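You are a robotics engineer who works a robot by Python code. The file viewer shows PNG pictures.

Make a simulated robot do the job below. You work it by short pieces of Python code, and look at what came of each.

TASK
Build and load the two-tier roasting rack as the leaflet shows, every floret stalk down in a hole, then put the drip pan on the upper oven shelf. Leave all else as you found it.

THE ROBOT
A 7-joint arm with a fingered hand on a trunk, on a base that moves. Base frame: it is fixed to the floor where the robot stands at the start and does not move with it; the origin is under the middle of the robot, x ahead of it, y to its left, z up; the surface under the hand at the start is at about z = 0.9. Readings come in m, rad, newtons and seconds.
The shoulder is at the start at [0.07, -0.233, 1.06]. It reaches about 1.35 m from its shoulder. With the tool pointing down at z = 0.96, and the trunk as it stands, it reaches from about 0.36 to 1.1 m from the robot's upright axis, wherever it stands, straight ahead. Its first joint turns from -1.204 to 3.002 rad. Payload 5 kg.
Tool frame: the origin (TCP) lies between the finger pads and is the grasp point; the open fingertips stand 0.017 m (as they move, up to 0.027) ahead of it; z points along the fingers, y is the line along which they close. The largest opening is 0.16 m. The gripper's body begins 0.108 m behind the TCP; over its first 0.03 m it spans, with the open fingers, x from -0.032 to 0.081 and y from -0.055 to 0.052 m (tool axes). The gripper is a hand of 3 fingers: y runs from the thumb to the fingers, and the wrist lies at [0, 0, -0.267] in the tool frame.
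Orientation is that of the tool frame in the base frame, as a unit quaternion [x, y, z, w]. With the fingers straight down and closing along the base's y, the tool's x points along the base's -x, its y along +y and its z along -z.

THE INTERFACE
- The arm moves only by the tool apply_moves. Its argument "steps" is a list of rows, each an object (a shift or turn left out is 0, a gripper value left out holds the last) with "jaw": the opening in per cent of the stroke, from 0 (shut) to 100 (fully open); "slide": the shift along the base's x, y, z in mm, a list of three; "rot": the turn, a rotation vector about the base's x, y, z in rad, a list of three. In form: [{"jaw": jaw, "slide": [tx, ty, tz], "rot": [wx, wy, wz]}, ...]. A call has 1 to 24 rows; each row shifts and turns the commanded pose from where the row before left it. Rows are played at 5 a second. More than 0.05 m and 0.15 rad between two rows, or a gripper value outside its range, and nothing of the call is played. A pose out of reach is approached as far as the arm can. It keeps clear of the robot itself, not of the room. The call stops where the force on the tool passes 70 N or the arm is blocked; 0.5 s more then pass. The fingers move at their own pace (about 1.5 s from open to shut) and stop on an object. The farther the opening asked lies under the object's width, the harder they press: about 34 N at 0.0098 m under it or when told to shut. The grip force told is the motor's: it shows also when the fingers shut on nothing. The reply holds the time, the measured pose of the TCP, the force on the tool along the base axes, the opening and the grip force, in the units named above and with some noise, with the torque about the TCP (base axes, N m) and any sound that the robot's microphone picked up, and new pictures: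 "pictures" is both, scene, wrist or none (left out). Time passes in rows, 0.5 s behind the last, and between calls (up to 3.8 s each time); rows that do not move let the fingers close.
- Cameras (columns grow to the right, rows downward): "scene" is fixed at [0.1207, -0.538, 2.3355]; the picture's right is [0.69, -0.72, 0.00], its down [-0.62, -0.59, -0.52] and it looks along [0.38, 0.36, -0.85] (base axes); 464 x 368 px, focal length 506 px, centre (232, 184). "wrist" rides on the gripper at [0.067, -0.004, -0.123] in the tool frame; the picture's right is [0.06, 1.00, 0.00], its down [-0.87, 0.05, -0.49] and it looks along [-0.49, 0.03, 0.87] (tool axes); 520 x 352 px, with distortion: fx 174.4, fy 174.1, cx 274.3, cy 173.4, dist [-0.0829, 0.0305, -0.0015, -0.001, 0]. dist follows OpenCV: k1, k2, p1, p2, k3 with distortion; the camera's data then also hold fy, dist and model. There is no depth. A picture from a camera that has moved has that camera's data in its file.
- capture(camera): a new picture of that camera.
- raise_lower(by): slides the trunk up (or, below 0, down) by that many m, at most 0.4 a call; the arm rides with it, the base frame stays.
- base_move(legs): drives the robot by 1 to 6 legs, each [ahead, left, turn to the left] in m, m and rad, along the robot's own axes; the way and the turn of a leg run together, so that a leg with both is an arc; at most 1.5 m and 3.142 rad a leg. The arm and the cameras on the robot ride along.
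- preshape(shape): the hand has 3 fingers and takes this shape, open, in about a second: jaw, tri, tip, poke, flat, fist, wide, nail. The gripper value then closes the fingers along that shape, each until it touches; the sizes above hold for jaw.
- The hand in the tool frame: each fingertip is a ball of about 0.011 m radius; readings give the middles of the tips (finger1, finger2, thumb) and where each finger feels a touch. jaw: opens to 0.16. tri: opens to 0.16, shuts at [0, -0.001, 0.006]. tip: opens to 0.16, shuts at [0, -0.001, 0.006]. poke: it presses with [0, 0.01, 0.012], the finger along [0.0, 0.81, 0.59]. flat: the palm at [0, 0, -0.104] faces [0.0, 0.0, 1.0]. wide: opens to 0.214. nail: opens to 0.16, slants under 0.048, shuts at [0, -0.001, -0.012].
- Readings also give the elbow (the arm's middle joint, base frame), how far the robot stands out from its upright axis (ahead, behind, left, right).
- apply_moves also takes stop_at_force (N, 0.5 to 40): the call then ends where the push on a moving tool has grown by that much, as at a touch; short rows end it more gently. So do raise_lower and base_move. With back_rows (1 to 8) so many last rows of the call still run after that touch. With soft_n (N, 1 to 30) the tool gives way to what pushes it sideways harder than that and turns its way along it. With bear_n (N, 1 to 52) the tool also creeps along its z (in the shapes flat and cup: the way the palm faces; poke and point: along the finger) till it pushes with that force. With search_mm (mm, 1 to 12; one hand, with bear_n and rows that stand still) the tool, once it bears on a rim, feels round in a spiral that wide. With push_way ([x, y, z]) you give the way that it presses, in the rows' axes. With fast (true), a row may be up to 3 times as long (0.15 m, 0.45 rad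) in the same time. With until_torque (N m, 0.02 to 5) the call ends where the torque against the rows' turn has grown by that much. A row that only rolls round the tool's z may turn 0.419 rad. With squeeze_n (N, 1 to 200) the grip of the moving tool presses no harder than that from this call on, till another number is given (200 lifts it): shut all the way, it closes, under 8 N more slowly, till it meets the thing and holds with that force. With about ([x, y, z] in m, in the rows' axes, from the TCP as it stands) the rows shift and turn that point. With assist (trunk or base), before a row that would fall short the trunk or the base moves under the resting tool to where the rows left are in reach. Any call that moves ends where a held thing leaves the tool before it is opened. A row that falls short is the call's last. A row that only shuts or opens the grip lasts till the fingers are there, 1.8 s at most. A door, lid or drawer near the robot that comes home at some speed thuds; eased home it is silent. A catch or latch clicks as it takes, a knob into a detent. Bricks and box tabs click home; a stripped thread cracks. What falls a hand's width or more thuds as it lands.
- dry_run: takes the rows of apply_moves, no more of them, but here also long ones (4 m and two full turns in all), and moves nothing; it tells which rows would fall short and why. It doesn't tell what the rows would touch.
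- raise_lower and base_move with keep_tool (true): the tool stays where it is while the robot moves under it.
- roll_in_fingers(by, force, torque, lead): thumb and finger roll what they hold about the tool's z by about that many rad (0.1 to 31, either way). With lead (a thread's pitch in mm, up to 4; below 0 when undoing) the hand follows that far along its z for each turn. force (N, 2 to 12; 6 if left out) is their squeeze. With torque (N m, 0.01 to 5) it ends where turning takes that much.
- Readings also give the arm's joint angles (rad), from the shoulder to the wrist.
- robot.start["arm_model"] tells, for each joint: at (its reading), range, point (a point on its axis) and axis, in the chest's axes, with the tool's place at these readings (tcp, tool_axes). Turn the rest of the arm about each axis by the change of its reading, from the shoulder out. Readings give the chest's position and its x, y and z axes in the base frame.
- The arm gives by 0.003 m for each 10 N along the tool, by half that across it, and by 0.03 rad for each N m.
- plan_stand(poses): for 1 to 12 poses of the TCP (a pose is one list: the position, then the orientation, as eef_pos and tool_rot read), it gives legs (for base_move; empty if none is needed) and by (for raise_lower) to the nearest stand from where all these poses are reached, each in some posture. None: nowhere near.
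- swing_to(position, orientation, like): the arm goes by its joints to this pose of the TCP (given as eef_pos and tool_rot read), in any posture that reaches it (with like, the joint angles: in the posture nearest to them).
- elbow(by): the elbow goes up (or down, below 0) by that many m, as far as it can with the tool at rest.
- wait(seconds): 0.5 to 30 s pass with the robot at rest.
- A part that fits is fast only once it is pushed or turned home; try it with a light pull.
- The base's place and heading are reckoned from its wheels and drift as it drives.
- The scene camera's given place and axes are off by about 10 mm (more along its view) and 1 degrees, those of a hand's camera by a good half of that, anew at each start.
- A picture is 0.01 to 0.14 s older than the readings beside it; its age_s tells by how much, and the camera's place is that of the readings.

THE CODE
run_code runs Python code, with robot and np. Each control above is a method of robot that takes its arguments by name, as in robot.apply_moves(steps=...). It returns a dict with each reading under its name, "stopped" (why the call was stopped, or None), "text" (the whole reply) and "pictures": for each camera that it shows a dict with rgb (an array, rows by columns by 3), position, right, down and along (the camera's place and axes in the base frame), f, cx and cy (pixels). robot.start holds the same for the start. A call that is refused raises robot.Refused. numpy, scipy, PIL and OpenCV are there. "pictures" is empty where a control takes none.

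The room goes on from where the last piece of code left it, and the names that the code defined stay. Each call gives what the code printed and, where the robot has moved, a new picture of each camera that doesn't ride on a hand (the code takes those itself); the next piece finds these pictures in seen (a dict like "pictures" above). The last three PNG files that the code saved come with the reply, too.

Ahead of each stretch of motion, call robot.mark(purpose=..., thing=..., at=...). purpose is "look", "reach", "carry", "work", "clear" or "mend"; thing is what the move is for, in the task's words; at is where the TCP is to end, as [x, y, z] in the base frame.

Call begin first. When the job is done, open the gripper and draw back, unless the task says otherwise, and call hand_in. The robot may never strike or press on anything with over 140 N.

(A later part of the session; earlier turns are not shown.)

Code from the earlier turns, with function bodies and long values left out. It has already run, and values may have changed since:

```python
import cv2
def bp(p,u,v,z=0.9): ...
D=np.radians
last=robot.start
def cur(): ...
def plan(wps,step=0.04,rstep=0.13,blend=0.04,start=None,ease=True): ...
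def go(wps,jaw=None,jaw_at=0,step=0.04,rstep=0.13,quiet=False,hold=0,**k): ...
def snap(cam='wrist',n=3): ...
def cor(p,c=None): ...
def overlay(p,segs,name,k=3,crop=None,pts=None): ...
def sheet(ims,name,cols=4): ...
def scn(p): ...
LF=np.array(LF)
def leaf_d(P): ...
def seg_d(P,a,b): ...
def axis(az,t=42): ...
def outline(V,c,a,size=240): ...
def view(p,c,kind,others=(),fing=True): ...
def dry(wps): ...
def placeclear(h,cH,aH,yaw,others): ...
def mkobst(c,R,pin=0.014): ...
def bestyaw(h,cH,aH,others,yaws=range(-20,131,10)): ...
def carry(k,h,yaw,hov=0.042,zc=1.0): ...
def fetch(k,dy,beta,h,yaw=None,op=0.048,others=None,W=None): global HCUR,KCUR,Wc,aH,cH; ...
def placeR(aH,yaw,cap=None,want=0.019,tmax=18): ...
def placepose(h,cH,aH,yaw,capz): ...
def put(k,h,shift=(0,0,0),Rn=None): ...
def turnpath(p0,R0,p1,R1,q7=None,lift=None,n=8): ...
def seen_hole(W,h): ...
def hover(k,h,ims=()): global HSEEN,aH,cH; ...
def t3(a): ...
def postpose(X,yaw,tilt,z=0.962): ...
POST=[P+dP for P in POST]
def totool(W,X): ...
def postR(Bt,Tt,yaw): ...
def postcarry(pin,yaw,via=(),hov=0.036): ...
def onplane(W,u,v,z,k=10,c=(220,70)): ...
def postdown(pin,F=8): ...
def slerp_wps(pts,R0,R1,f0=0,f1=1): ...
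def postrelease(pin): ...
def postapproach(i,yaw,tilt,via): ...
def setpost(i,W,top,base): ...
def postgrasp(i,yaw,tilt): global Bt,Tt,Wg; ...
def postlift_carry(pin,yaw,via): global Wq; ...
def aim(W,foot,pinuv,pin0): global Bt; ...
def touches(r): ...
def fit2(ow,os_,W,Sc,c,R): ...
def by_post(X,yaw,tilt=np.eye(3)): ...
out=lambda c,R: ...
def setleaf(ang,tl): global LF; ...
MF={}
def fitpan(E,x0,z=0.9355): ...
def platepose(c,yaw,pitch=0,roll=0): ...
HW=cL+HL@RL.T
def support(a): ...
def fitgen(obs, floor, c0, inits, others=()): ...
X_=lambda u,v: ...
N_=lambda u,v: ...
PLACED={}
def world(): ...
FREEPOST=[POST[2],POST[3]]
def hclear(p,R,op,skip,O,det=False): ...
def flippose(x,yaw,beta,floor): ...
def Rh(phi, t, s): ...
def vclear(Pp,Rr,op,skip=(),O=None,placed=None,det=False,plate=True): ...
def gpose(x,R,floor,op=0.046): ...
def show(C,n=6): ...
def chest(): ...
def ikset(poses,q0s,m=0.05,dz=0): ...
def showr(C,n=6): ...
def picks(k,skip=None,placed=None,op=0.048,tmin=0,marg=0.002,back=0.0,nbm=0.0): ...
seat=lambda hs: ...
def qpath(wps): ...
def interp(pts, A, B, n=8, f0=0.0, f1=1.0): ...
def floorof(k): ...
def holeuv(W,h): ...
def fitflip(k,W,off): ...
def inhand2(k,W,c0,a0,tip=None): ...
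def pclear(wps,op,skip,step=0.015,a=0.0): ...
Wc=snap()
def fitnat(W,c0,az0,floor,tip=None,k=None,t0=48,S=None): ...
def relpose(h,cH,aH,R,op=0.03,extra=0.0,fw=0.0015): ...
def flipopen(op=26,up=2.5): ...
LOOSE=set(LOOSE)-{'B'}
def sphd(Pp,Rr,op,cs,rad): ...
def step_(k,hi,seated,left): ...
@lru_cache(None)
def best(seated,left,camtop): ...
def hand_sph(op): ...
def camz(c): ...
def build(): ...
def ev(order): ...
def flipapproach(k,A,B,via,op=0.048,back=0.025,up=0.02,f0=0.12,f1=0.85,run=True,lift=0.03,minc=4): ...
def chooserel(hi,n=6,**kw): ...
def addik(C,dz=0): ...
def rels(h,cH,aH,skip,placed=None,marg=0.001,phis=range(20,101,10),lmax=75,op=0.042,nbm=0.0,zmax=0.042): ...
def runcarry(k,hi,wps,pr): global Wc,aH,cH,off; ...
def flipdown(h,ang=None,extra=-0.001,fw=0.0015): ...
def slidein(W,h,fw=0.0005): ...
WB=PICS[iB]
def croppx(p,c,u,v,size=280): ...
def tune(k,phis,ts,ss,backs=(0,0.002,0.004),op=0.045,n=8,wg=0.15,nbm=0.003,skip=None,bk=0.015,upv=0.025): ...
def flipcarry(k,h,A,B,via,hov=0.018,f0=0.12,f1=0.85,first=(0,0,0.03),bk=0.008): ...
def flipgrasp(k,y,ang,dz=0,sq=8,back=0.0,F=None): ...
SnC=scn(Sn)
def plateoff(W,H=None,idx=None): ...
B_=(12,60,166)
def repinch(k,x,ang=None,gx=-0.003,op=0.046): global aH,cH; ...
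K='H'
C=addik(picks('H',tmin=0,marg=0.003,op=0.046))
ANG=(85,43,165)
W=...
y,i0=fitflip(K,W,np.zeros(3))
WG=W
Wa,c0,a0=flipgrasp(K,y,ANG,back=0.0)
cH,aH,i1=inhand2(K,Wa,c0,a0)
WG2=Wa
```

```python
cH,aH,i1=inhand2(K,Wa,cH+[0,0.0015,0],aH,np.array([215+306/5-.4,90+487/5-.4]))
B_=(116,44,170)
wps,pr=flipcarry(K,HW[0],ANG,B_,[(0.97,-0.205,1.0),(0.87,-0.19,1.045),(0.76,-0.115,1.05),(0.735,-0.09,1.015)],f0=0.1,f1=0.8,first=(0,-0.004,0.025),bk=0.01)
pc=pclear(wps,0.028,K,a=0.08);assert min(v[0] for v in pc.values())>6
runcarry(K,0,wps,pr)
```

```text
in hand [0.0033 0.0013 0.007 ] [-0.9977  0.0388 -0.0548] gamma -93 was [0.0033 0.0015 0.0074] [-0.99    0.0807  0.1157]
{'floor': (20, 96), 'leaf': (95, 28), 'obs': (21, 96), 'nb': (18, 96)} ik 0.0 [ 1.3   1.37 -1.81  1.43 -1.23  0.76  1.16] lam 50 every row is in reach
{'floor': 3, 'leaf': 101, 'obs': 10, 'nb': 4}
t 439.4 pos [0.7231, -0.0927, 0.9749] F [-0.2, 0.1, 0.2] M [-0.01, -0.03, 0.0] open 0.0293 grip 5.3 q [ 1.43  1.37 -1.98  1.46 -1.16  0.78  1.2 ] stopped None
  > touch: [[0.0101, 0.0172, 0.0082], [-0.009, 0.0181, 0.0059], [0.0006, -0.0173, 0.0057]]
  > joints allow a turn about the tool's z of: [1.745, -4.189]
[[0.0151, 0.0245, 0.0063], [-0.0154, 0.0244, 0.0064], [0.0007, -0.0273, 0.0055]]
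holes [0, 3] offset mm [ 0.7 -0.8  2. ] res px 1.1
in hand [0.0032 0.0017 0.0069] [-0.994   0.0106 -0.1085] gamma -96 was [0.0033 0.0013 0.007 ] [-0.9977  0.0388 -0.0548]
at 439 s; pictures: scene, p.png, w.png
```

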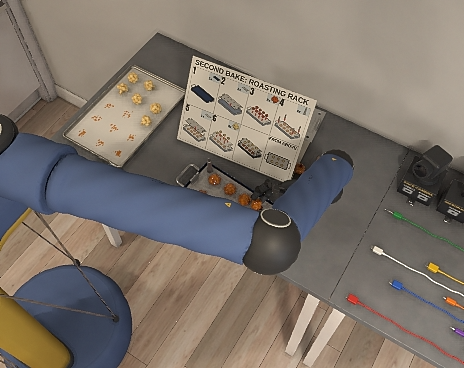

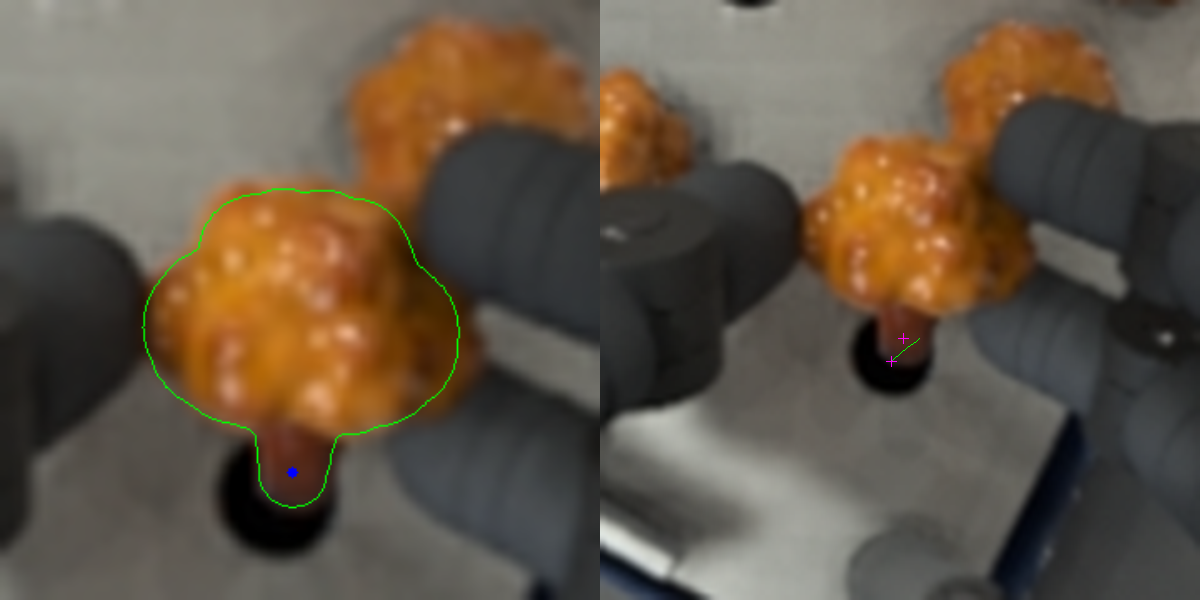

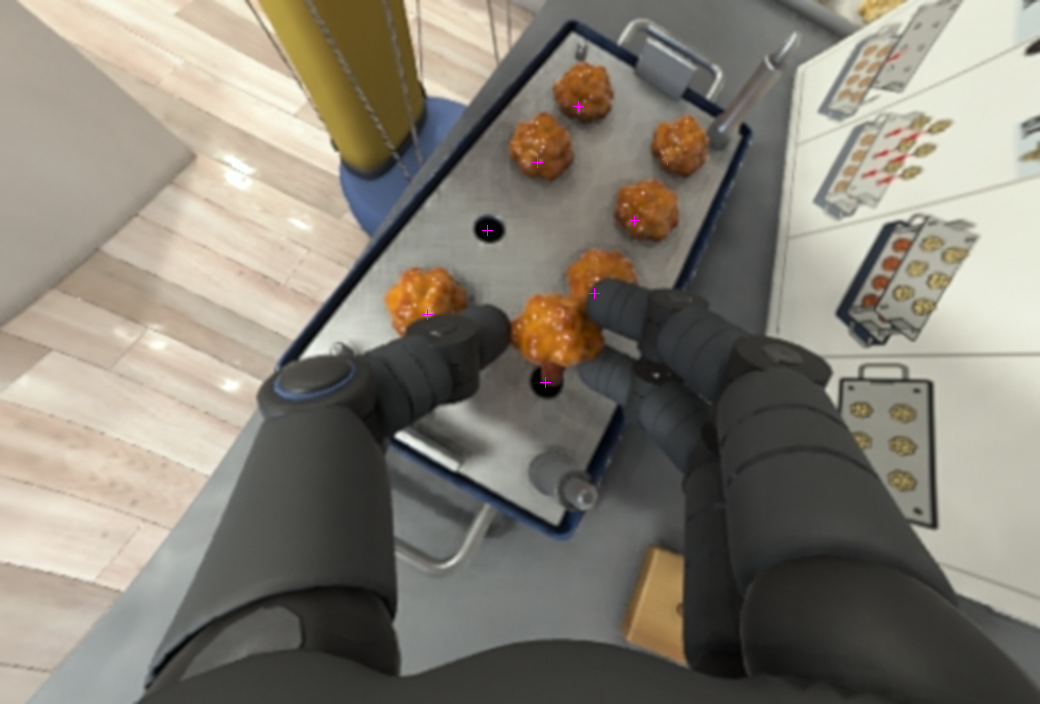

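```python
s=bp(cor(Wc),215+291/5-.4,120+355/5-.4,0.9306);print(s-HW[0]);lv=np.array([-np.sin(D(B_[0])),np.cos(D(B_[0])),0])
W,im=flipdown(s+0.0015*lv,None,-0.0005,fw=0.001);sheet([im],'p.png',1)
```

```text
[0.0002 0.0006 0.    ]
lam 53 z 21.8 left [-0.0009  0.0007  0.0003] [0.4, -0.2, -1.2] None
tip [-0.0015  0.0014  0.0083] lam 53.16551433303118
at 441 s; pictures: scene, p.png
```

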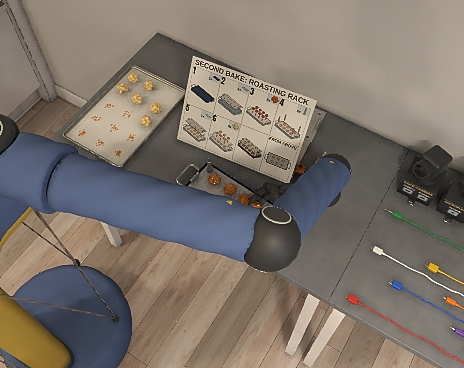

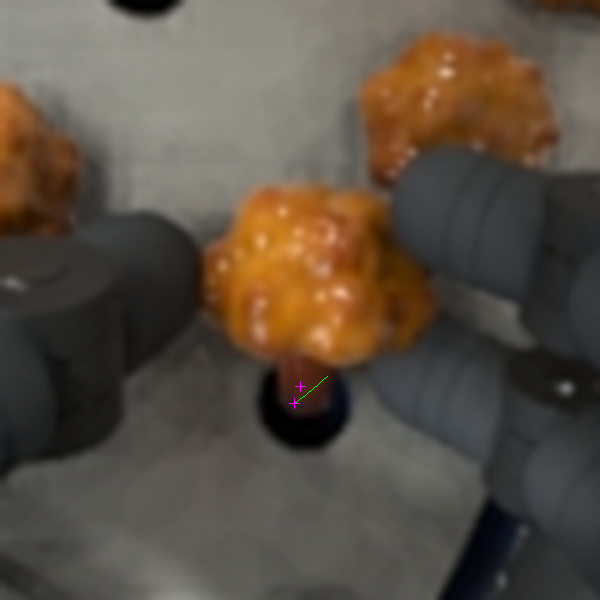

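```python
W,im2=flipopen(op=31,up=2.5);sheet([im,im2],'p.png',2)
c=MF['G'][:3]+[0,0,-0.003]
sheet([outline(view(p,c,'r'),c,axis(-70,168),400) for p in [WG,WG2,SnC]],'c.png',3)
```

```text
t 442.3 pos [0.7233, -0.0898, 0.9568] F [0.0, 1.2, 0.7] M [-0.02, -0.01, 0.02] open 0.0495 grip 0.0 q [ 1.4   1.36 -1.98  1.45 -1.12  0.78  1.2 ] stopped None
  > joints allow a turn about the tool's z of: [1.745, -4.363]
[[0.0156, 0.0341, 0.0058], [-0.0152, 0.0358, 0.0065], [0.001, -0.0369, 0.0043]]
at 442 s; pictures: scene, p.png, c.png
```

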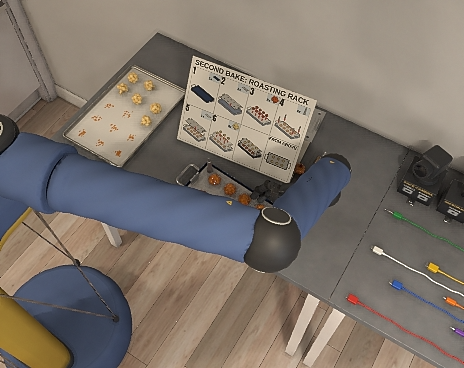

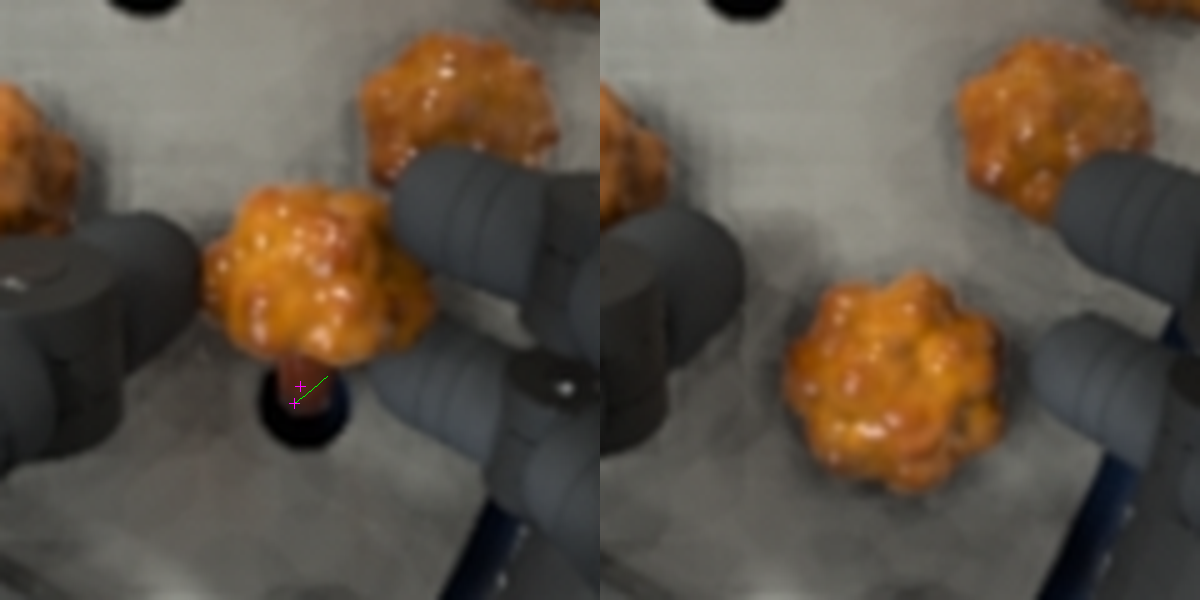

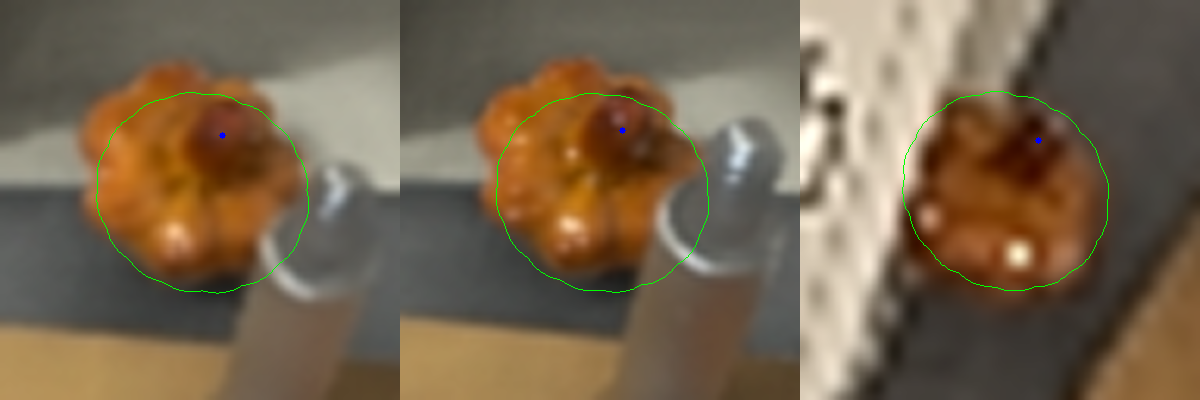

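```python
LOOSE.discard('H');PLACED['H']=HW[0]+[0,0,0.008];EMPTY=[3]
K='G'
xG,ims=fitgen([(WG,croppx(WG,c,224,128,400),1),(WG2,croppx(WG2,c,622-400,122,400),1),(WB,croppx(WB,MF['G'][:3],370-280,475-280),0.5)],0.9005,c,[(-70,168),(-40,160)]);sheet(ims,'c.png',3)
print([ (bp(cor(WG),u/3,v/3,0.915)) for u,v in[(790,368),(915,372)]],POST[2:])
MF['G']=xG
C=addik(picks('G',tmin=0,marg=0.003,op=0.046));print(len(C))
C=[c for c in C if (c['p']-0.267*c['R'][:,2])[1]<-0.09]
for c in sorted([c for c in C if c['g']<0],key=lambda c:-c['g'])[:10]+sorted([c for c in C if c['g']>0],key=lambda c:c['g'])[:8]:print(c['phi'],c['t'],c['s'],round(c['g']),round(c['aH'][1],2),c['d'],np.round(c['q'],2))
```

```text
[  0.9449  -0.0767   0.9157 -47.6248 157.9188] [(array([-48., 158.]), 427), (array([-48., 158.]), 427)]
[array([ 0.9701, -0.1319,  0.915 ]), array([ 1.0201, -0.12  ,  0.915 ])] [array([ 0.9703, -0.1327,  0.987 ]), array([ 1.0201, -0.1228,  0.987 ])]
3
110 20 164 -177 0.13 {'floor': 4, 'leaf': 4, 'obs': 10, 'nb': 139} [ 1.55  1.02 -2.19  1.15 -0.94  0.58  1.37]
100 20 164 -178 0.2 {'floor': 4, 'leaf': 5, 'obs': 8, 'nb': 129} [ 1.55  1.06 -2.17  1.21 -0.88  0.53  1.57]
110 25 164 178 0.16 {'floor': 3, 'leaf': 8, 'obs': 7, 'nb': 141} [ 1.52  1.   -2.19  1.08 -0.94  0.71  1.33]
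at 442 s; pictures: c.png
```

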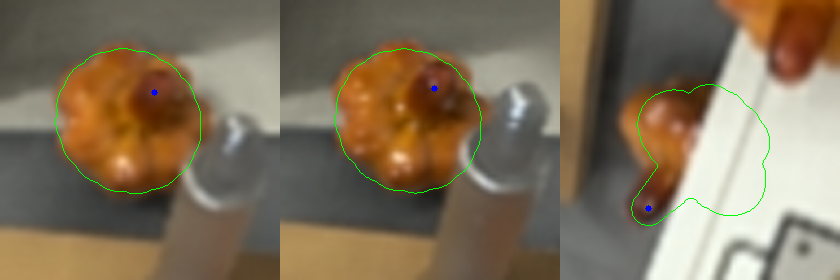

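```python
MF['G']=np.array([0.9458,-0.0785,0.9155,-48,158])
def tune2(k,phis,ts,ss,op=0.046,n=8,bk=0.03,upv=0.01):
    C=[]
    for f in phis:
        for t in ts:
            for s in ss:
                R=Rh(f,t,s);p,u=gpose(MF[k],R,0.9035);aT=R.T@axis(*MF[k][3:])
                if abs(aT[1])<0.33 and u<0.006:C.append(dict(a=(f,t,s),u=u,aT=aT,R=R,p=p))
    C=addik(C);Rr=np.array([c['R'] for c in C]);Pp=np.array([c['p'] for c in C])
    os_=[vclear(Pp+w*(-Rr[:,:,2]*bk+[0,0,upv]),Rr,op,[k]) for w in(0,0.3,0.6,1,1.5,2)];o={q:np.min([x[q] for x in os_],0)*1000 for q in os_[0]}
    sc=np.min([o['leaf'],o['obs'],np.full(len(C),12)],0)-np.array([c['u']*400+8*abs(c['aT'][1])+10*max(0,0.5-c['q'][3]) for c in C])
    for i in np.argsort(-sc)[:n]:c=C[i];print(c['a'],'up %.1f g %.0f ay %.2f'%(c['u']*1000,np.degrees(np.arctan2(c['aT'][0],c['aT'][2])),c['aT'][1]),{q:round(o[q][i]) for q in o},np.round(c['q'],2))
tune2('G',range(60,161,5),range(10,51,5),range(140,205,5),n=12)
```

```text
(100, 25, 155) up 4.7 g 179 ay 0.22 {'floor': 5, 'leaf': 13, 'obs': 9, 'nb': 137} [ 1.53  1.06 -2.18  1.15 -0.86  0.65  1.38]
(95, 25, 150) up 5.9 g -180 ay 0.26 {'floor': 5, 'leaf': 12, 'obs': 9, 'nb': 135} [ 1.54  1.09 -2.17  1.19 -0.82  0.62  1.4 ]
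(105, 25, 160) up 3.5 g 178 ay 0.19 {'floor': 5, 'leaf': 13, 'obs': 8, 'nb': 139} [ 1.53  1.03 -2.18  1.11 -0.91  0.68  1.36]
(115, 25, 165) up 2.3 g 178 ay 0.12 {'floor': 5, 'leaf': 9, 'obs': 7, 'nb': 146} [ 1.52  0.97 -2.21  1.03 -0.99  0.74  1.24]
(100, 20, 160) up 2.6 g -177 ay 0.19 {'floor': 5, 'leaf': 7, 'obs': 11, 'nb': 133} [ 1.55  1.06 -2.18  1.21 -0.89  0.54  1.49]
(110, 25, 160) up 3.5 g 179 ay 0.16 {'floor': 5, 'leaf': 13, 'obs': 7, 'nb': 145} [ 1.53  1.   -2.2   1.07 -0.94  0.71  1.26]
(90, 25, 150) up 5.9 g -180 ay 0.29 {'floor': 5, 'leaf': 9, 'obs': 9, 'nb': 130} [ 1.54  1.12 -2.16  1.23 -0.78  0.58  1.5 ]
(110, 20, 165) up 1.6 g -177 ay 0.13 {'floor': 5, 'leaf': 5, 'obs': 10, 'nb': 140} [ 1.55  1.02 -2.19  1.15 -0.95  0.58  1.38]
(110, 25, 165) up 2.3 g 178 ay 0.16 {'floor': 5, 'leaf': 9, 'obs': 6, 'nb': 141} [ 1.52  1.   -2.19  1.07 -0.95  0.71  1.34]
(105, 25, 155) up 4.7 g 179 ay 0.19 {'floor': 5, 'leaf': 14, 'obs': 7, 'nb': 143} [ 1.53  1.03 -2.19  1.12 -0.9   0.68  1.28]
(105, 20, 160) up 2.6 g -177 ay 0.16 {'floor': 5, 'leaf': 6, 'obs': 10, 'nb': 138} [ 1.55  1.04 -2.19  1.18 -0.91  0.56  1.4 ]
(115, 20, 165) up 1.6 g -177 ay 0.10 {'floor': 5, 'leaf': 5, 'obs': 8, 'nb': 145} [ 1.55  0.99 -2.21  1.12 -0.97  0.61  1.29]
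at 442 s; pictures: none, as the robot has not moved
```

```python
ANG=(105,25,160);R=Rh(*ANG);p,u=gpose(MF[K],R,0.9035)
_fl=floorof
def floorof(k): return 0.9035 if (k=='G' and MF[k][0]>0.92) else _fl(k)
via=[(0.74,-0.11,1.04),(0.86,-0.16,1.05),p-R[:,2]*0.11+[0,-0.005,0.0],p-R[:,2]*0.07+[0,0,0.004]]
W=flipapproach(K,B_,ANG,via,f0=0.05,f1=0.6,back=0.035,up=0.008,op=0.047,minc=5,lift=0.04)
y,i0=fitflip(K,W,np.zeros(3));sheet([i0],'c.png',1)
overlay(W,[np.r_[LF,LF[:1]]]+[[X,X-[0,0,0.072]] for X in FREEPOST],'w.png',3,pts=[MF[j][:3] for j in LOOSE])
```

```text
way {'floor': (34, 0), 'leaf': (21, 96), 'obs': (13, 92), 'nb': (19, 0)} in {'floor': 5, 'leaf': 13, 'obs': 8, 'nb': 139} up 3.5 aH [ 0.0258  0.1904 -0.9814] every row is in reach
t 445.8 pos [0.9486, -0.0962, 0.9672] F [-0.5, 0.2, -0.2] M [0.0, 0.0, -0.02] open 0.0471 grip 0.0 q [ 1.44  1.09 -1.89  1.1  -1.16  0.56  1.22] stopped None
  > joints allow a turn about the tool's z of: [1.92, -4.538]
G [  0.9458  -0.0785   0.9155 -48.     158.    ] -> [  0.947   -0.078    0.9157 -51.1821 161.6145]
at 446 s; pictures: scene, c.png, w.png
```

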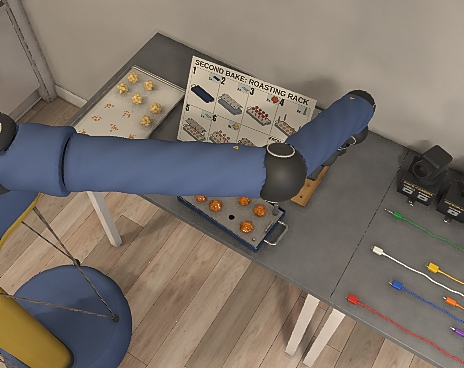

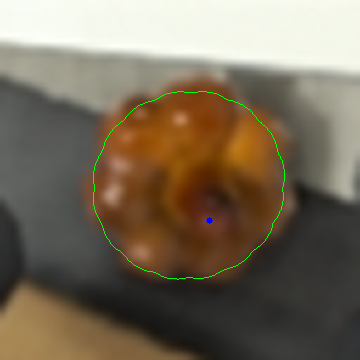

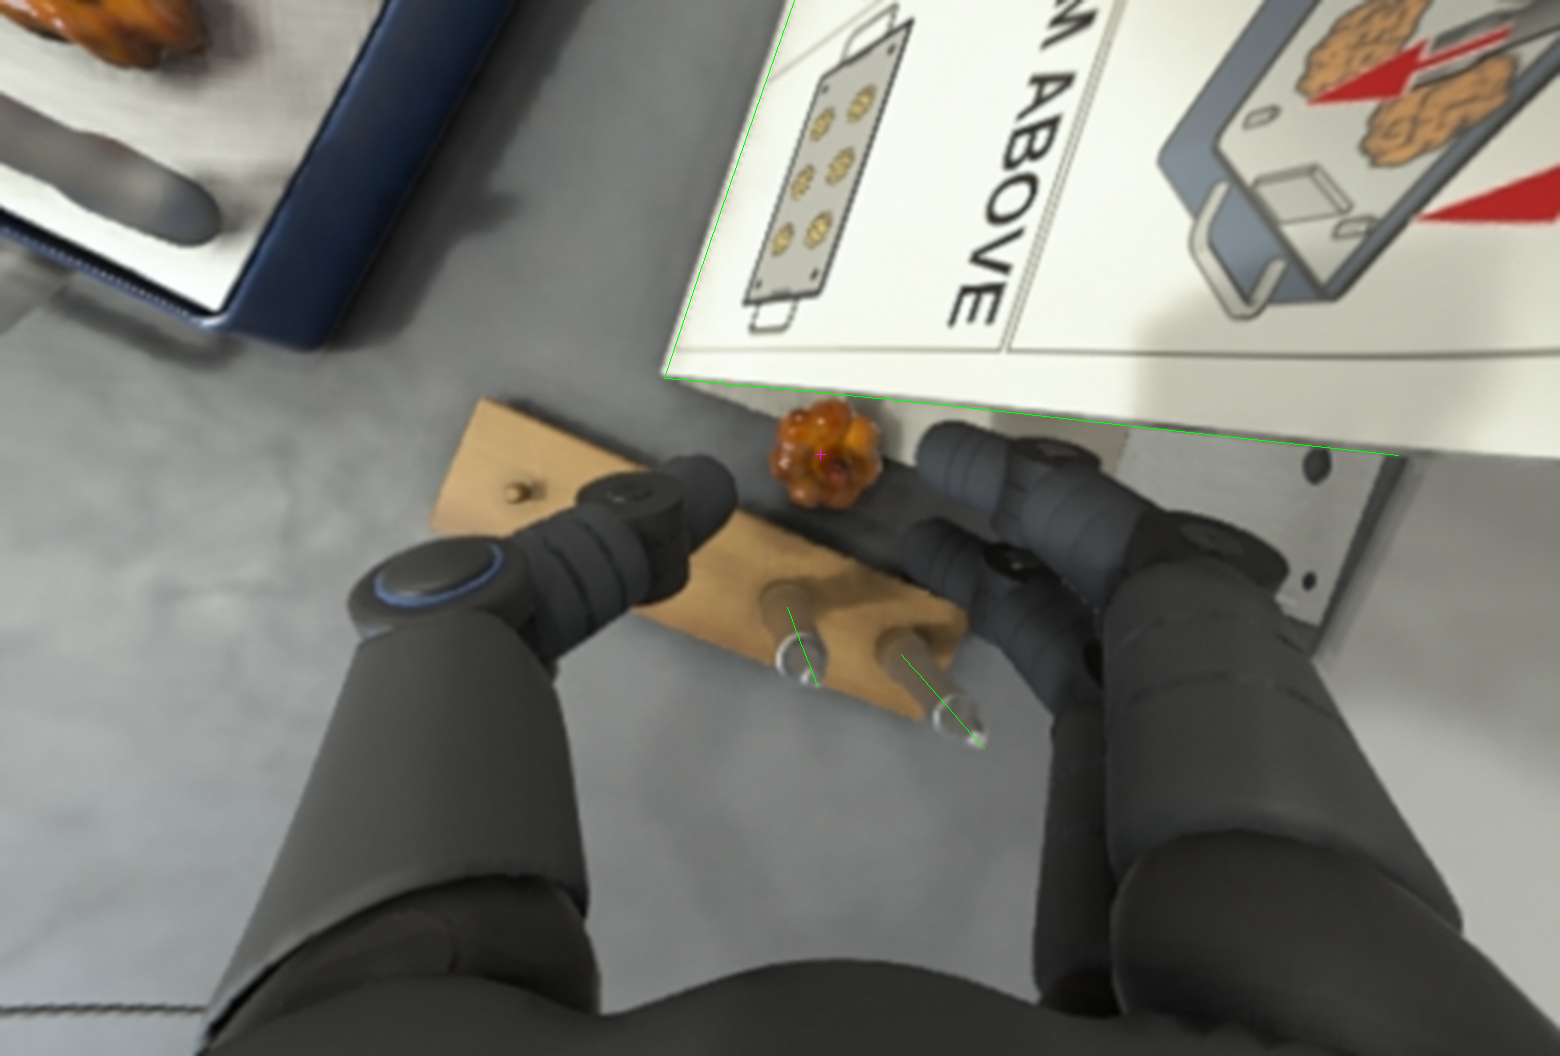

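```python
MF[K]=y
Wa,c0,a0=flipgrasp(K,y,ANG,back=0.0,F=4)
cH,aH,i1=inhand2(K,Wa,c0,a0);sheet([cv2.resize(i1,(600,600)),overlay(Wa,[],None,5,(215,90,335,210))],'p.png',2)
def heldclear(wps):
    pl=plan(wps,0.008,0.08,ease=False);P=np.array([p+R@cH for p,R,s in pl]);O=world()
    return round((leaf_d(P).min()-0.021)*1000),round(min(seg_d(P,a,b).min()-rr-0.021 for a,b,rr in O if a[2]>0.92)*1000)
p0,R0=cur()
for S,B_ in [((0.80,-0.31),(55,60,170)),((0.80,-0.31),(70,60,170)),((0.78,-0.30),(45,60,170))]:
    R=Rh(*B_);a=R@aH;p=np.r_[S,0.9005+support(a)+0.001]-R@cH;t=0.046/2+0.011
    low=(p+np.r_[[[0.015,t,0.006],[-0.015,t,0.006],[0,-t,0.006]],last['fingertips']]@R.T)[:,2].min()-0.011;p[2]+=max(0,0.902-low)
    wps=[(p0+[0,-0.012,0.04],R0),(p0+[-0.002,-0.028,0.095],R0)]+interp([p0+[-0.002,-0.028,0.095],(0.89,-0.19,1.03),p+[0.01,0.01,0.05],p],ANG,B_,10,0.1,0.85)
    print(S,B_,'lam %.0f az %.0f'%(np.degrees(np.arccos(-a[2])),np.degrees(np.arctan2(a[1],a[0]))),p,pclear(wps[:-2],0.03,K,a=0.03),heldclear(wps),dry(wps),np.round(qpath(wps)[0][-1],2))
for uv in [(351,299),(376,250),(397,215),(325,296)]:print(bp(SnC,*uv,0.905))
```

```text
err [-0.0004 -0.0008  0.002 ] F [0.1, 0.0, -0.1] None
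t 449.9 pos [0.9463, -0.0832, 0.9312] F [0.3, -0.8, 0.1] M [-0.01, -0.01, 0.01] open 0.0267 grip 6.0 q [ 1.4   1.07 -1.9   1.09 -1.09  0.58  1.24] stopped None
  > touch: [[0.0102, 0.0172, 0.0092], [-0.0113, 0.0188, 0.0103], [-0.0018, -0.0151, 0.0092]]
  > joints allow a turn about the tool's z of: [1.92, -4.538]
[[0.0151, 0.0232, 0.0059], [-0.0151, 0.0257, 0.0059], [-0.001, -0.0236, 0.0052]]
in hand [0.0003 0.0025 0.0077] [ 0.1658  0.1584 -0.9734] gamma 170 was [-0.0028  0.0012  0.0075] [ 0.0928  0.1655 -0.9818]
(0.8, -0.31) (55, 60, 170) lam 131 az -115 [ 0.794  -0.3144  0.925 ] {'floor': (11, 0), 'leaf': (4, 23), 'obs': (8, 0), 'nb': (143, 0)} (7, 13) every row is in reach [ 0.25  1.47 -1.26  1.12  0.46  0.97  2.68]
(0.8, -0.31) (70, 60, 170) lam 131 az -100 [ 0.7953 -0.3158  0.925 ] {'floor': (11, 0), 'leaf': (4, 23), 'obs': (8, 0), 'nb': (143, 0)} (7, 13) every row is in reach [ 0.43  1.36 -1.12  0.89 -0.56  1.27  1.79]
(0.78, -0.3) (45, 60, 170) lam 131 az -125 [ 0.7733 -0.3033  0.925 ] {'floor': (11, 0), 'leaf': (3, 22), 'obs': (8, 0), 'nb': (134, 74)} (7, 13) every row is in reach [ 0.43  1.54 -1.58  1.29  0.64  0.7   2.82]
[ 0.7122 -0.4727  0.905 ]
[ 0.8879 -0.4356  0.905 ]
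[ 1.0322 -0.4139  0.905 ]
[ 0.6674 -0.4127  0.905 ]
at 450 s; pictures: scene, p.png
```

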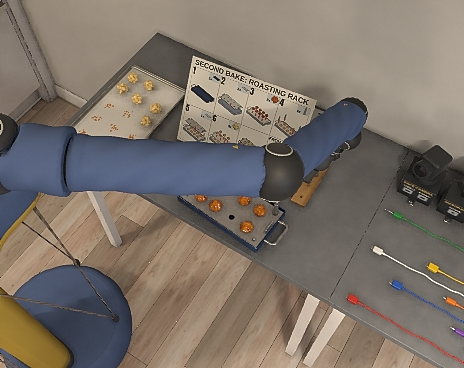

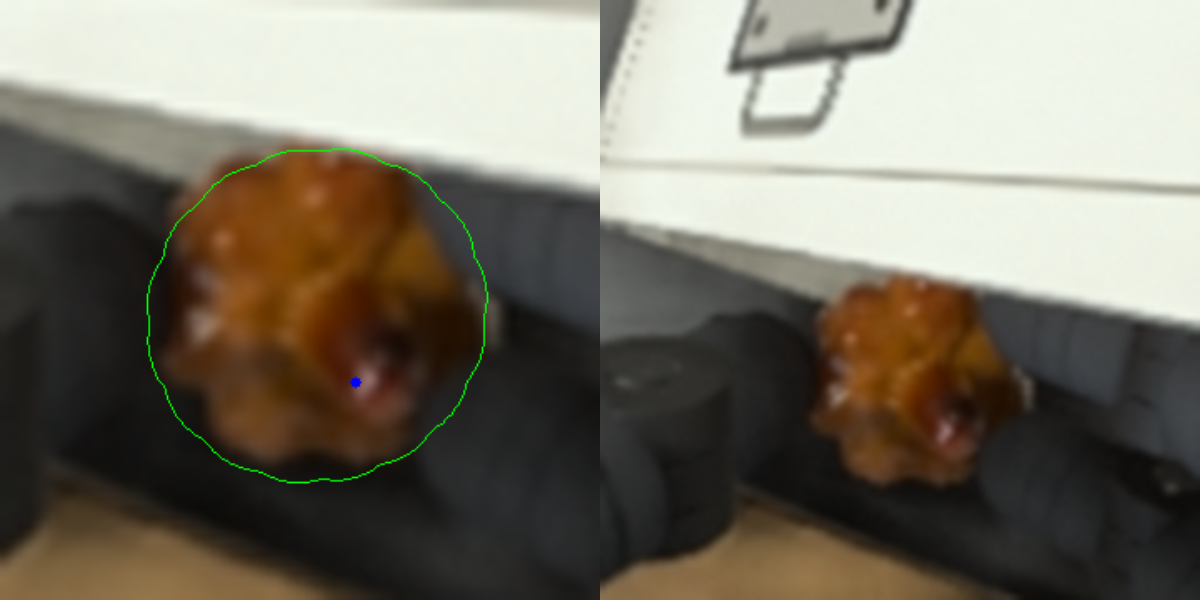

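```python
cH,aH,i1=inhand2(K,Wa,cH,aH,np.array([215+353/5-.4,90+425/5-.4]))
S=(0.80,-0.30);B_=(55,62,170)
R=Rh(*B_);a=R@aH;p=np.r_[S,0.9005+support(a)+0.001]-R@cH;t=0.046/2+0.011
low=(p+np.r_[[[0.015,t,0.006],[-0.015,t,0.006],[0,-t,0.006]],last['fingertips']]@R.T)[:,2].min()-0.011;p[2]+=max(0,0.9015-low)
p1=p0+[-0.002,-0.035,0.095]
wps=[(p0+[0,-0.015,0.04],R0),(p1,R0)]+interp([p1,(0.89,-0.19,1.03),p+[0.01,0.01,0.05],p+[0,0,0.012]],ANG,B_,10,0.1,0.9)
pc=pclear(wps,0.03,K,a=0.03);hc=heldclear(wps);print(pc,hc,'lam %.0f az %.0f'%(np.degrees(np.arccos(-a[2])),np.degrees(np.arctan2(a[1],a[0]))),dry(wps))
assert pc['leaf'][0]>5 and min(hc)>4
robot.mark(purpose='mend',thing='glazed floret',at=[float(v) for v in p])
go(wps[:2],step=0.02,quiet=True);print(last['wrist_force'],last['touch'])
r=go(wps[2:],step=0.04,rstep=0.145)
r=go([(p,R)],step=0.006,stop_at_force=4)
W=snap();im=overlay(W,[],None,5,(215,110,335,230))
W,im2=flipopen(op=32,up=2.0);sheet([im,im2],'p.png',2)
```

```text
in hand [0.0008 0.0025 0.0076] [ 0.2076  0.2327 -0.9501] gamma 168 was [0.0003 0.0025 0.0075] [ 0.1658  0.1584 -0.9734]
{'floor': (11, 0), 'leaf': (8, 21), 'obs': (8, 0), 'nb': (141, 64)} (10, 10) lam 131 az -110 every row is in reach
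[-0.3, -0.4, 0.1] [[0.0109, 0.0178, 0.0105], [-0.0112, 0.0193, 0.0105], [-0.0017, -0.0161, 0.0097]]
t 455.5 pos [0.7932, -0.3045, 0.9368] F [-0.3, 0.1, 0.0] M [-0.01, -0.01, 0.0] open 0.0267 grip 4.8 q [ 0.69  1.5  -1.78  1.16  0.64  0.92  2.81] stopped None
  > touch: [[0.0095, 0.0157, 0.0091], [-0.0115, 0.0181, 0.0104], [-0.0018, -0.0161, 0.01]]
  > joints allow a turn about the tool's z of: [0.175, -6.109]
t 456.8 pos [0.7935, -0.3056, 0.9249] F [-0.3, -0.2, -0.5] M [-0.01, -0.03, 0.04] open 0.026 grip 5.1 q [ 0.73  1.47 -1.86  1.13  0.71  0.92  2.85] stopped None
  > touch: [[0.0096, 0.0157, 0.0092], [-0.0108, 0.019, 0.011], [-0.002, -0.0163, 0.0102]]
  > joints allow a turn about the tool's z of: [0.175, -6.109]
t 458.7 pos [0.793, -0.3035, 0.9263] F [0.6, -0.6, 0.0] M [-0.01, 0.0, 0.04] open 0.049 grip 0.0 q [ 0.74  1.48 -1.86  1.13  0.7   0.92  2.85] stopped None
  > joints allow a turn about the tool's z of: [0.175, -6.109]
[[0.0149, 0.0352, 0.0062], [-0.0143, 0.0363, 0.0074], [0.0, -0.0369, 0.0049]]
at 459 s; pictures: scene, p.png
```

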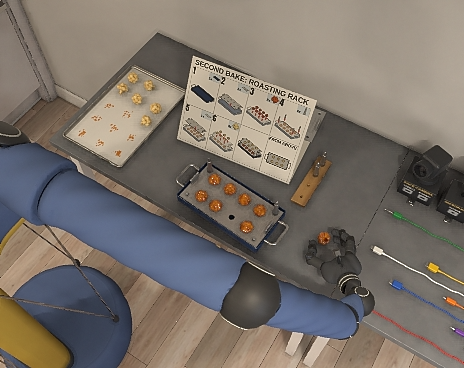

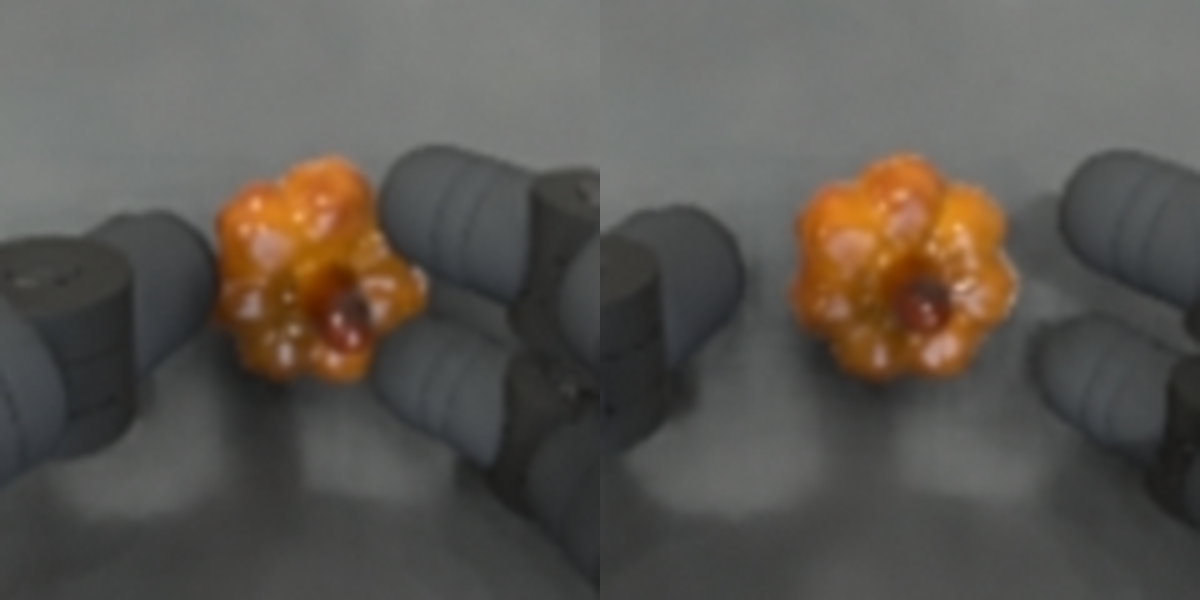

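```python
Sn=snap('scene',4);SnC=scn(Sn);c=np.r_[S,0.915]
xG,ims=fitgen([(W,np.array([215+327/5-.4,110+308/5-.4]),1),(SnC,None,0.5)],0.9005,c,[(-115,140),(-90,135)]);sheet(ims,'c.png',2);MF['G']=xG
for A in [(65,-40,188),(70,-40,186),(75,-40,186),(80,-40,184),(75,-35,184)]:
    R=Rh(*A);p,u=gpose(xG,R,0.9005);aT=R.T@axis(*xG[3:]);p0,R0=cur()
    wps=interp([p0,p0+[0,0,0.035],p+[0,0,0.035],p],B_,A,10,0.2,0.8);Qs,em=qpath(wps)
    print(A,'up %.1f g %.0f ay %.2f'%(u*1000,np.degrees(np.arctan2(aT[0],aT[2])),aT[1]),np.round(Qs[-1],2),np.round(np.abs(Qs[:,6]).max(),2),round(em,4),{q:round(v[0]*1000) for q,v in vclear(p[None],R[None],0.046,K).items()},dry(wps))
```

```text
[   0.8023   -0.294     0.916  -115.1873  132.3713] [(array([-115.,  132.]), 59), (array([-115.,  132.]), 59)]
(65, -40, 188) up 2.3 g -92 ay 0.14 [ 1.54  1.02 -2.27  1.33 -1.45 -0.23  2.75] 2.8 0.0 {'floor': 2, 'leaf': 73, 'obs': 26, 'nb': 97} every row is in reach
(70, -40, 186) up 3.1 g -92 ay 0.04 [ 1.52  1.05 -2.23  1.38 -1.45 -0.31  2.67] 2.8 0.0 {'floor': 2, 'leaf': 77, 'obs': 30, 'nb': 93} every row is in reach
(75, -40, 186) up 3.1 g -93 ay -0.03 [ 1.5   1.09 -2.18  1.43 -1.45 -0.4   2.61] 2.8 0.0 {'floor': 2, 'leaf': 79, 'obs': 32, 'nb': 82} every row is in reach
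(80, -40, 184) up 3.8 g -93 ay -0.12 [ 1.47  1.13 -2.12  1.47 -1.45 -0.48  2.51] 2.8 0.0 {'floor': 2, 'leaf': 84, 'obs': 25, 'nb': 70} every row is in reach
(75, -35, 184) up 3.0 g -98 ay -0.06 [ 1.42  1.17 -2.    1.44 -1.45 -0.42  2.49] 2.8 0.0 {'floor': 2, 'leaf': 91, 'obs': 39, 'nb': 84} every row is in reach
at 459 s; pictures: scene, c.png
```

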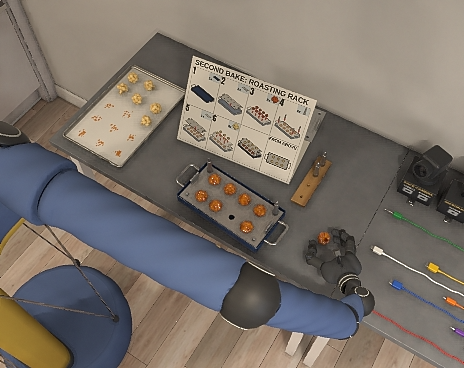

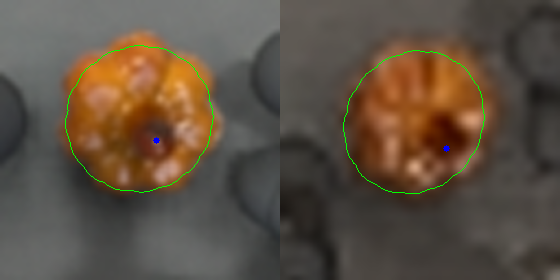

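```python
ANG=(72,-37,186);R=Rh(*ANG);p,u=gpose(xG,R,0.9005);p0,R0=cur()
wps=[(p0+[0,0,0.02],R0)]+interp([p0+[0,0,0.02],(p0+p)/2+[0,0,0.04],p+[0,0,0.022]],B_,ANG,10,0.0,0.95)
pc=pclear(wps,0.049,'',a=0.0);print(pc,dry(wps+[(p,R)]))
robot.mark(purpose='mend',thing='glazed floret',at=[float(v) for v in p])
r=go(wps,step=0.04,rstep=0.145)
W=snap();y,i0=fitflip(K,W,np.zeros(3));sheet([i0],'c.png',1)
```

```text
{'floor': (4, 0), 'leaf': (93, 96), 'obs': (49, 96), 'nb': (8, 0)} every row is in reach
t 462.6 pos [0.8021, -0.2944, 0.9482] F [-0.5, 0.6, -0.7] M [0.0, 0.0, 0.0] open 0.0492 grip 0.1 q [ 1.57  1.14 -2.17  1.46 -1.48 -0.35  2.62] stopped None
  > joints allow a turn about the tool's z of: [0.349, -5.585]
G [   0.8023   -0.294     0.916  -115.1873  132.3713] -> [   0.804    -0.2915    0.9156 -114.9077  131.4649]
at 463 s; pictures: scene, c.png
```

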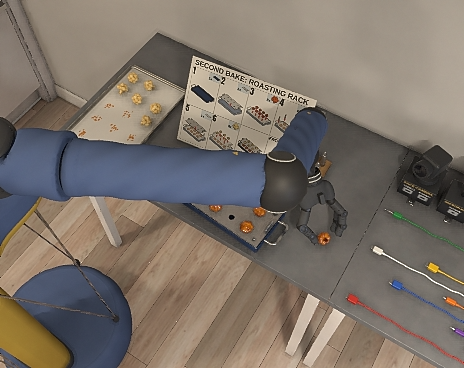

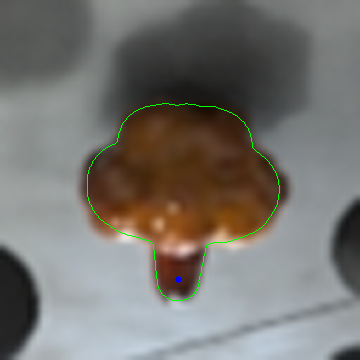

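```python
MF[K]=y;A2=(ANG[0]+180,-ANG[1],ANG[2]-180)
Wa,c0,a0=flipgrasp(K,y,A2,back=0.0)
cH,aH,i1=inhand2(K,Wa,c0,a0);sheet([cv2.resize(i1,(600,600)),overlay(Wa,[],None,5,(215,90,335,210))],'p.png',2)
Rl=chooserel(3,8,nbm=0.0,op=0.048,phis=range(30,121,5))
```

```text
err [-0.0003 -0.0014  0.0005] F [-0.5, -0.6, 2.1] [[0.021, 0.0341, 0.018], None, None]
t 466.3 pos [0.8023, -0.2897, 0.9263] F [0.0, 0.0, 0.0] M [-0.02, -0.02, 0.04] open 0.023 grip 5.5 q [ 1.53  1.12 -2.17  1.44 -1.45 -0.35  2.62] stopped None
  > touch: [[0.0098, 0.0217, 0.0072], [-0.007, 0.0202, 0.0074], [0.0033, -0.0123, 0.0056]]
  > joints allow a turn about the tool's z of: [0.349, -5.585]
[[0.0153, 0.0287, 0.0072], [-0.015, 0.0219, 0.0057], [-0.0006, -0.0222, 0.0047]]
in hand [0.0064 0.0048 0.0075] [-0.9987  0.0356  0.0358] gamma -88 was [0.0057 0.0016 0.0075] [-0.9965  0.0129 -0.0828]
hole 3
   50 40 168 lam 49 z 22.6 {'floor': 3, 'leaf': 168, 'obs': 7, 'nb': 6} [ 1.83  1.9  -2.43  2.1  -0.47  0.02  2.3 ]
   50 45 168 lam 45 z 23.8 {'floor': 3, 'leaf': 171, 'obs': 6, 'nb': 6} [ 1.85  1.94 -2.48  2.08 -0.4   0.1   2.25]
   80 75 172 lam 16 z 30.5 {'floor': 3, 'leaf': 171, 'obs': 4, 'nb': 6} [ 1.38  1.53 -2.52  1.62  0.5   1.03  2.41]
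   85 75 172 lam 16 z 30.5 {'floor': 3, 'leaf': 168, 'obs': 4, 'nb': 7} [ 1.4   1.5  -2.52  1.59  0.43  1.11  2.36]
   55 40 172 lam 49 z 23.5 {'floor': 2, 'leaf': 167, 'obs': 9, 'nb': 8} [ 1.82  1.87 -2.41  2.07 -0.5   0.09  2.31]
   55 40 168 lam 49 z 22.6 {'floor': 3, 'leaf': 168, 'obs': 5, 'nb': 10} [ 1.82  1.88 -2.42  2.07 -0.5   0.09  2.24]
   55 45 172 lam 44 z 24.8 {'floor': 2, 'leaf': 170, 'obs': 8, 'nb': 8} [ 1.84  1.91 -2.45  2.05 -0.43  0.17  2.27]
   80 70 176 lam 19 z 31.1 {'floor': 2, 'leaf': 170, 'obs': 8, 'nb': 8} [ 1.52  1.6  -2.52  1.68  0.15  0.97  2.28]
at 466 s; pictures: scene, p.png
```

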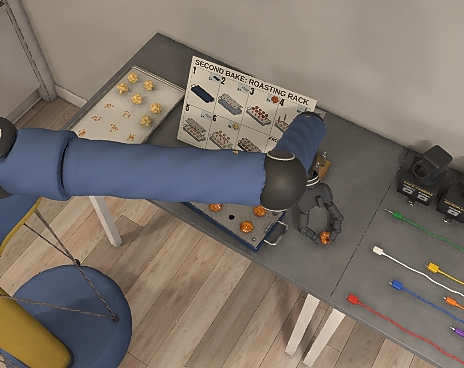

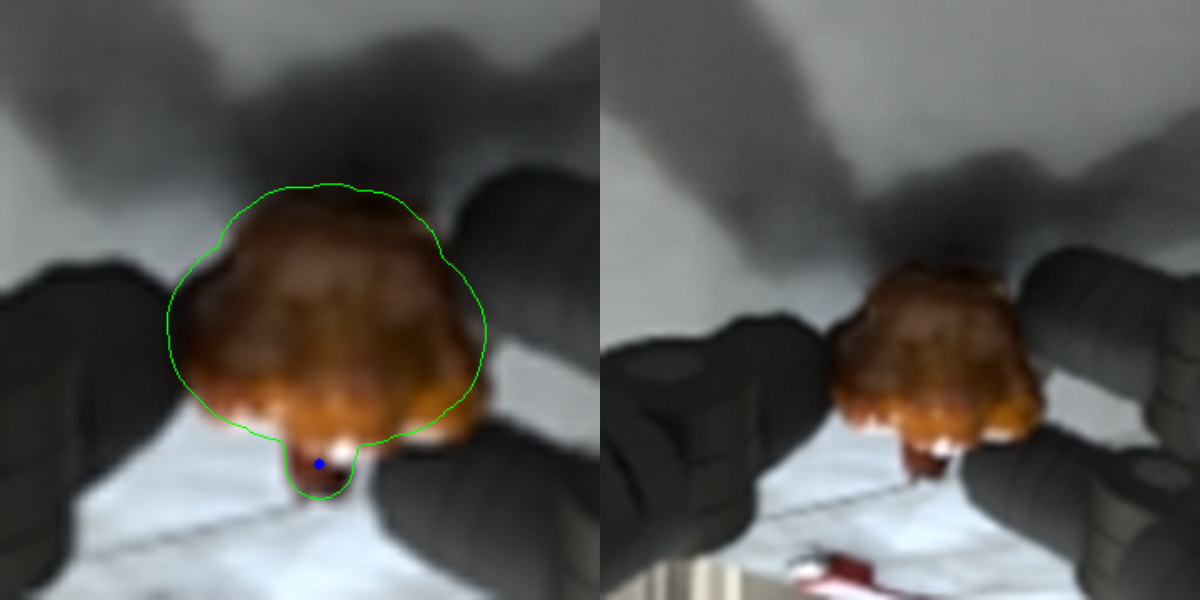

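```python
B_=(54,44,168)
wps,pr=flipcarry(K,HW[3],ANG,B_,[(0.77,-0.28,1.01),(0.70,-0.19,1.04),(0.664,-0.06,1.025)],f0=0.05,f1=0.8,first=(0,0,0.025),bk=0.0)
pc=pclear(wps,0.028,K,a=0.08);assert min(v[0] for v in pc.values())>8
runcarry(K,3,wps,pr)
```

```text
{'floor': (20, 96), 'leaf': (95, 0), 'obs': (26, 96), 'nb': (16, 96)} ik 0.0 [ 0.9   1.78 -1.76  2.09 -0.1   0.17  2.34] lam 46 every row is in reach
{'floor': 3, 'leaf': 172, 'obs': 7, 'nb': 9}
t 469.6 pos [0.6484, -0.0371, 0.9735] F [-0.4, 0.0, 1.2] M [-0.01, 0.01, -0.02] open 0.0225 grip 5.4 q [ 1.8   1.92 -2.38  2.09 -0.48  0.13  2.24] stopped None
  > touch: [[0.01, 0.0223, 0.0078], [-0.0069, 0.0198, 0.0069], [0.0034, -0.0125, 0.0061]]
  > joints allow a turn about the tool's z of: [0.873, -5.236]
[[0.0154, 0.0286, 0.0075], [-0.0146, 0.0209, 0.0056], [-0.0006, -0.0222, 0.0047]]
no holes
in hand [0.007  0.0079 0.0074] [-0.9914 -0.0262  0.1282] gamma -83 was [0.0064 0.0048 0.0075] [-0.9987  0.0356  0.0358]
at 470 s; pictures: scene, p.png, w.png
```

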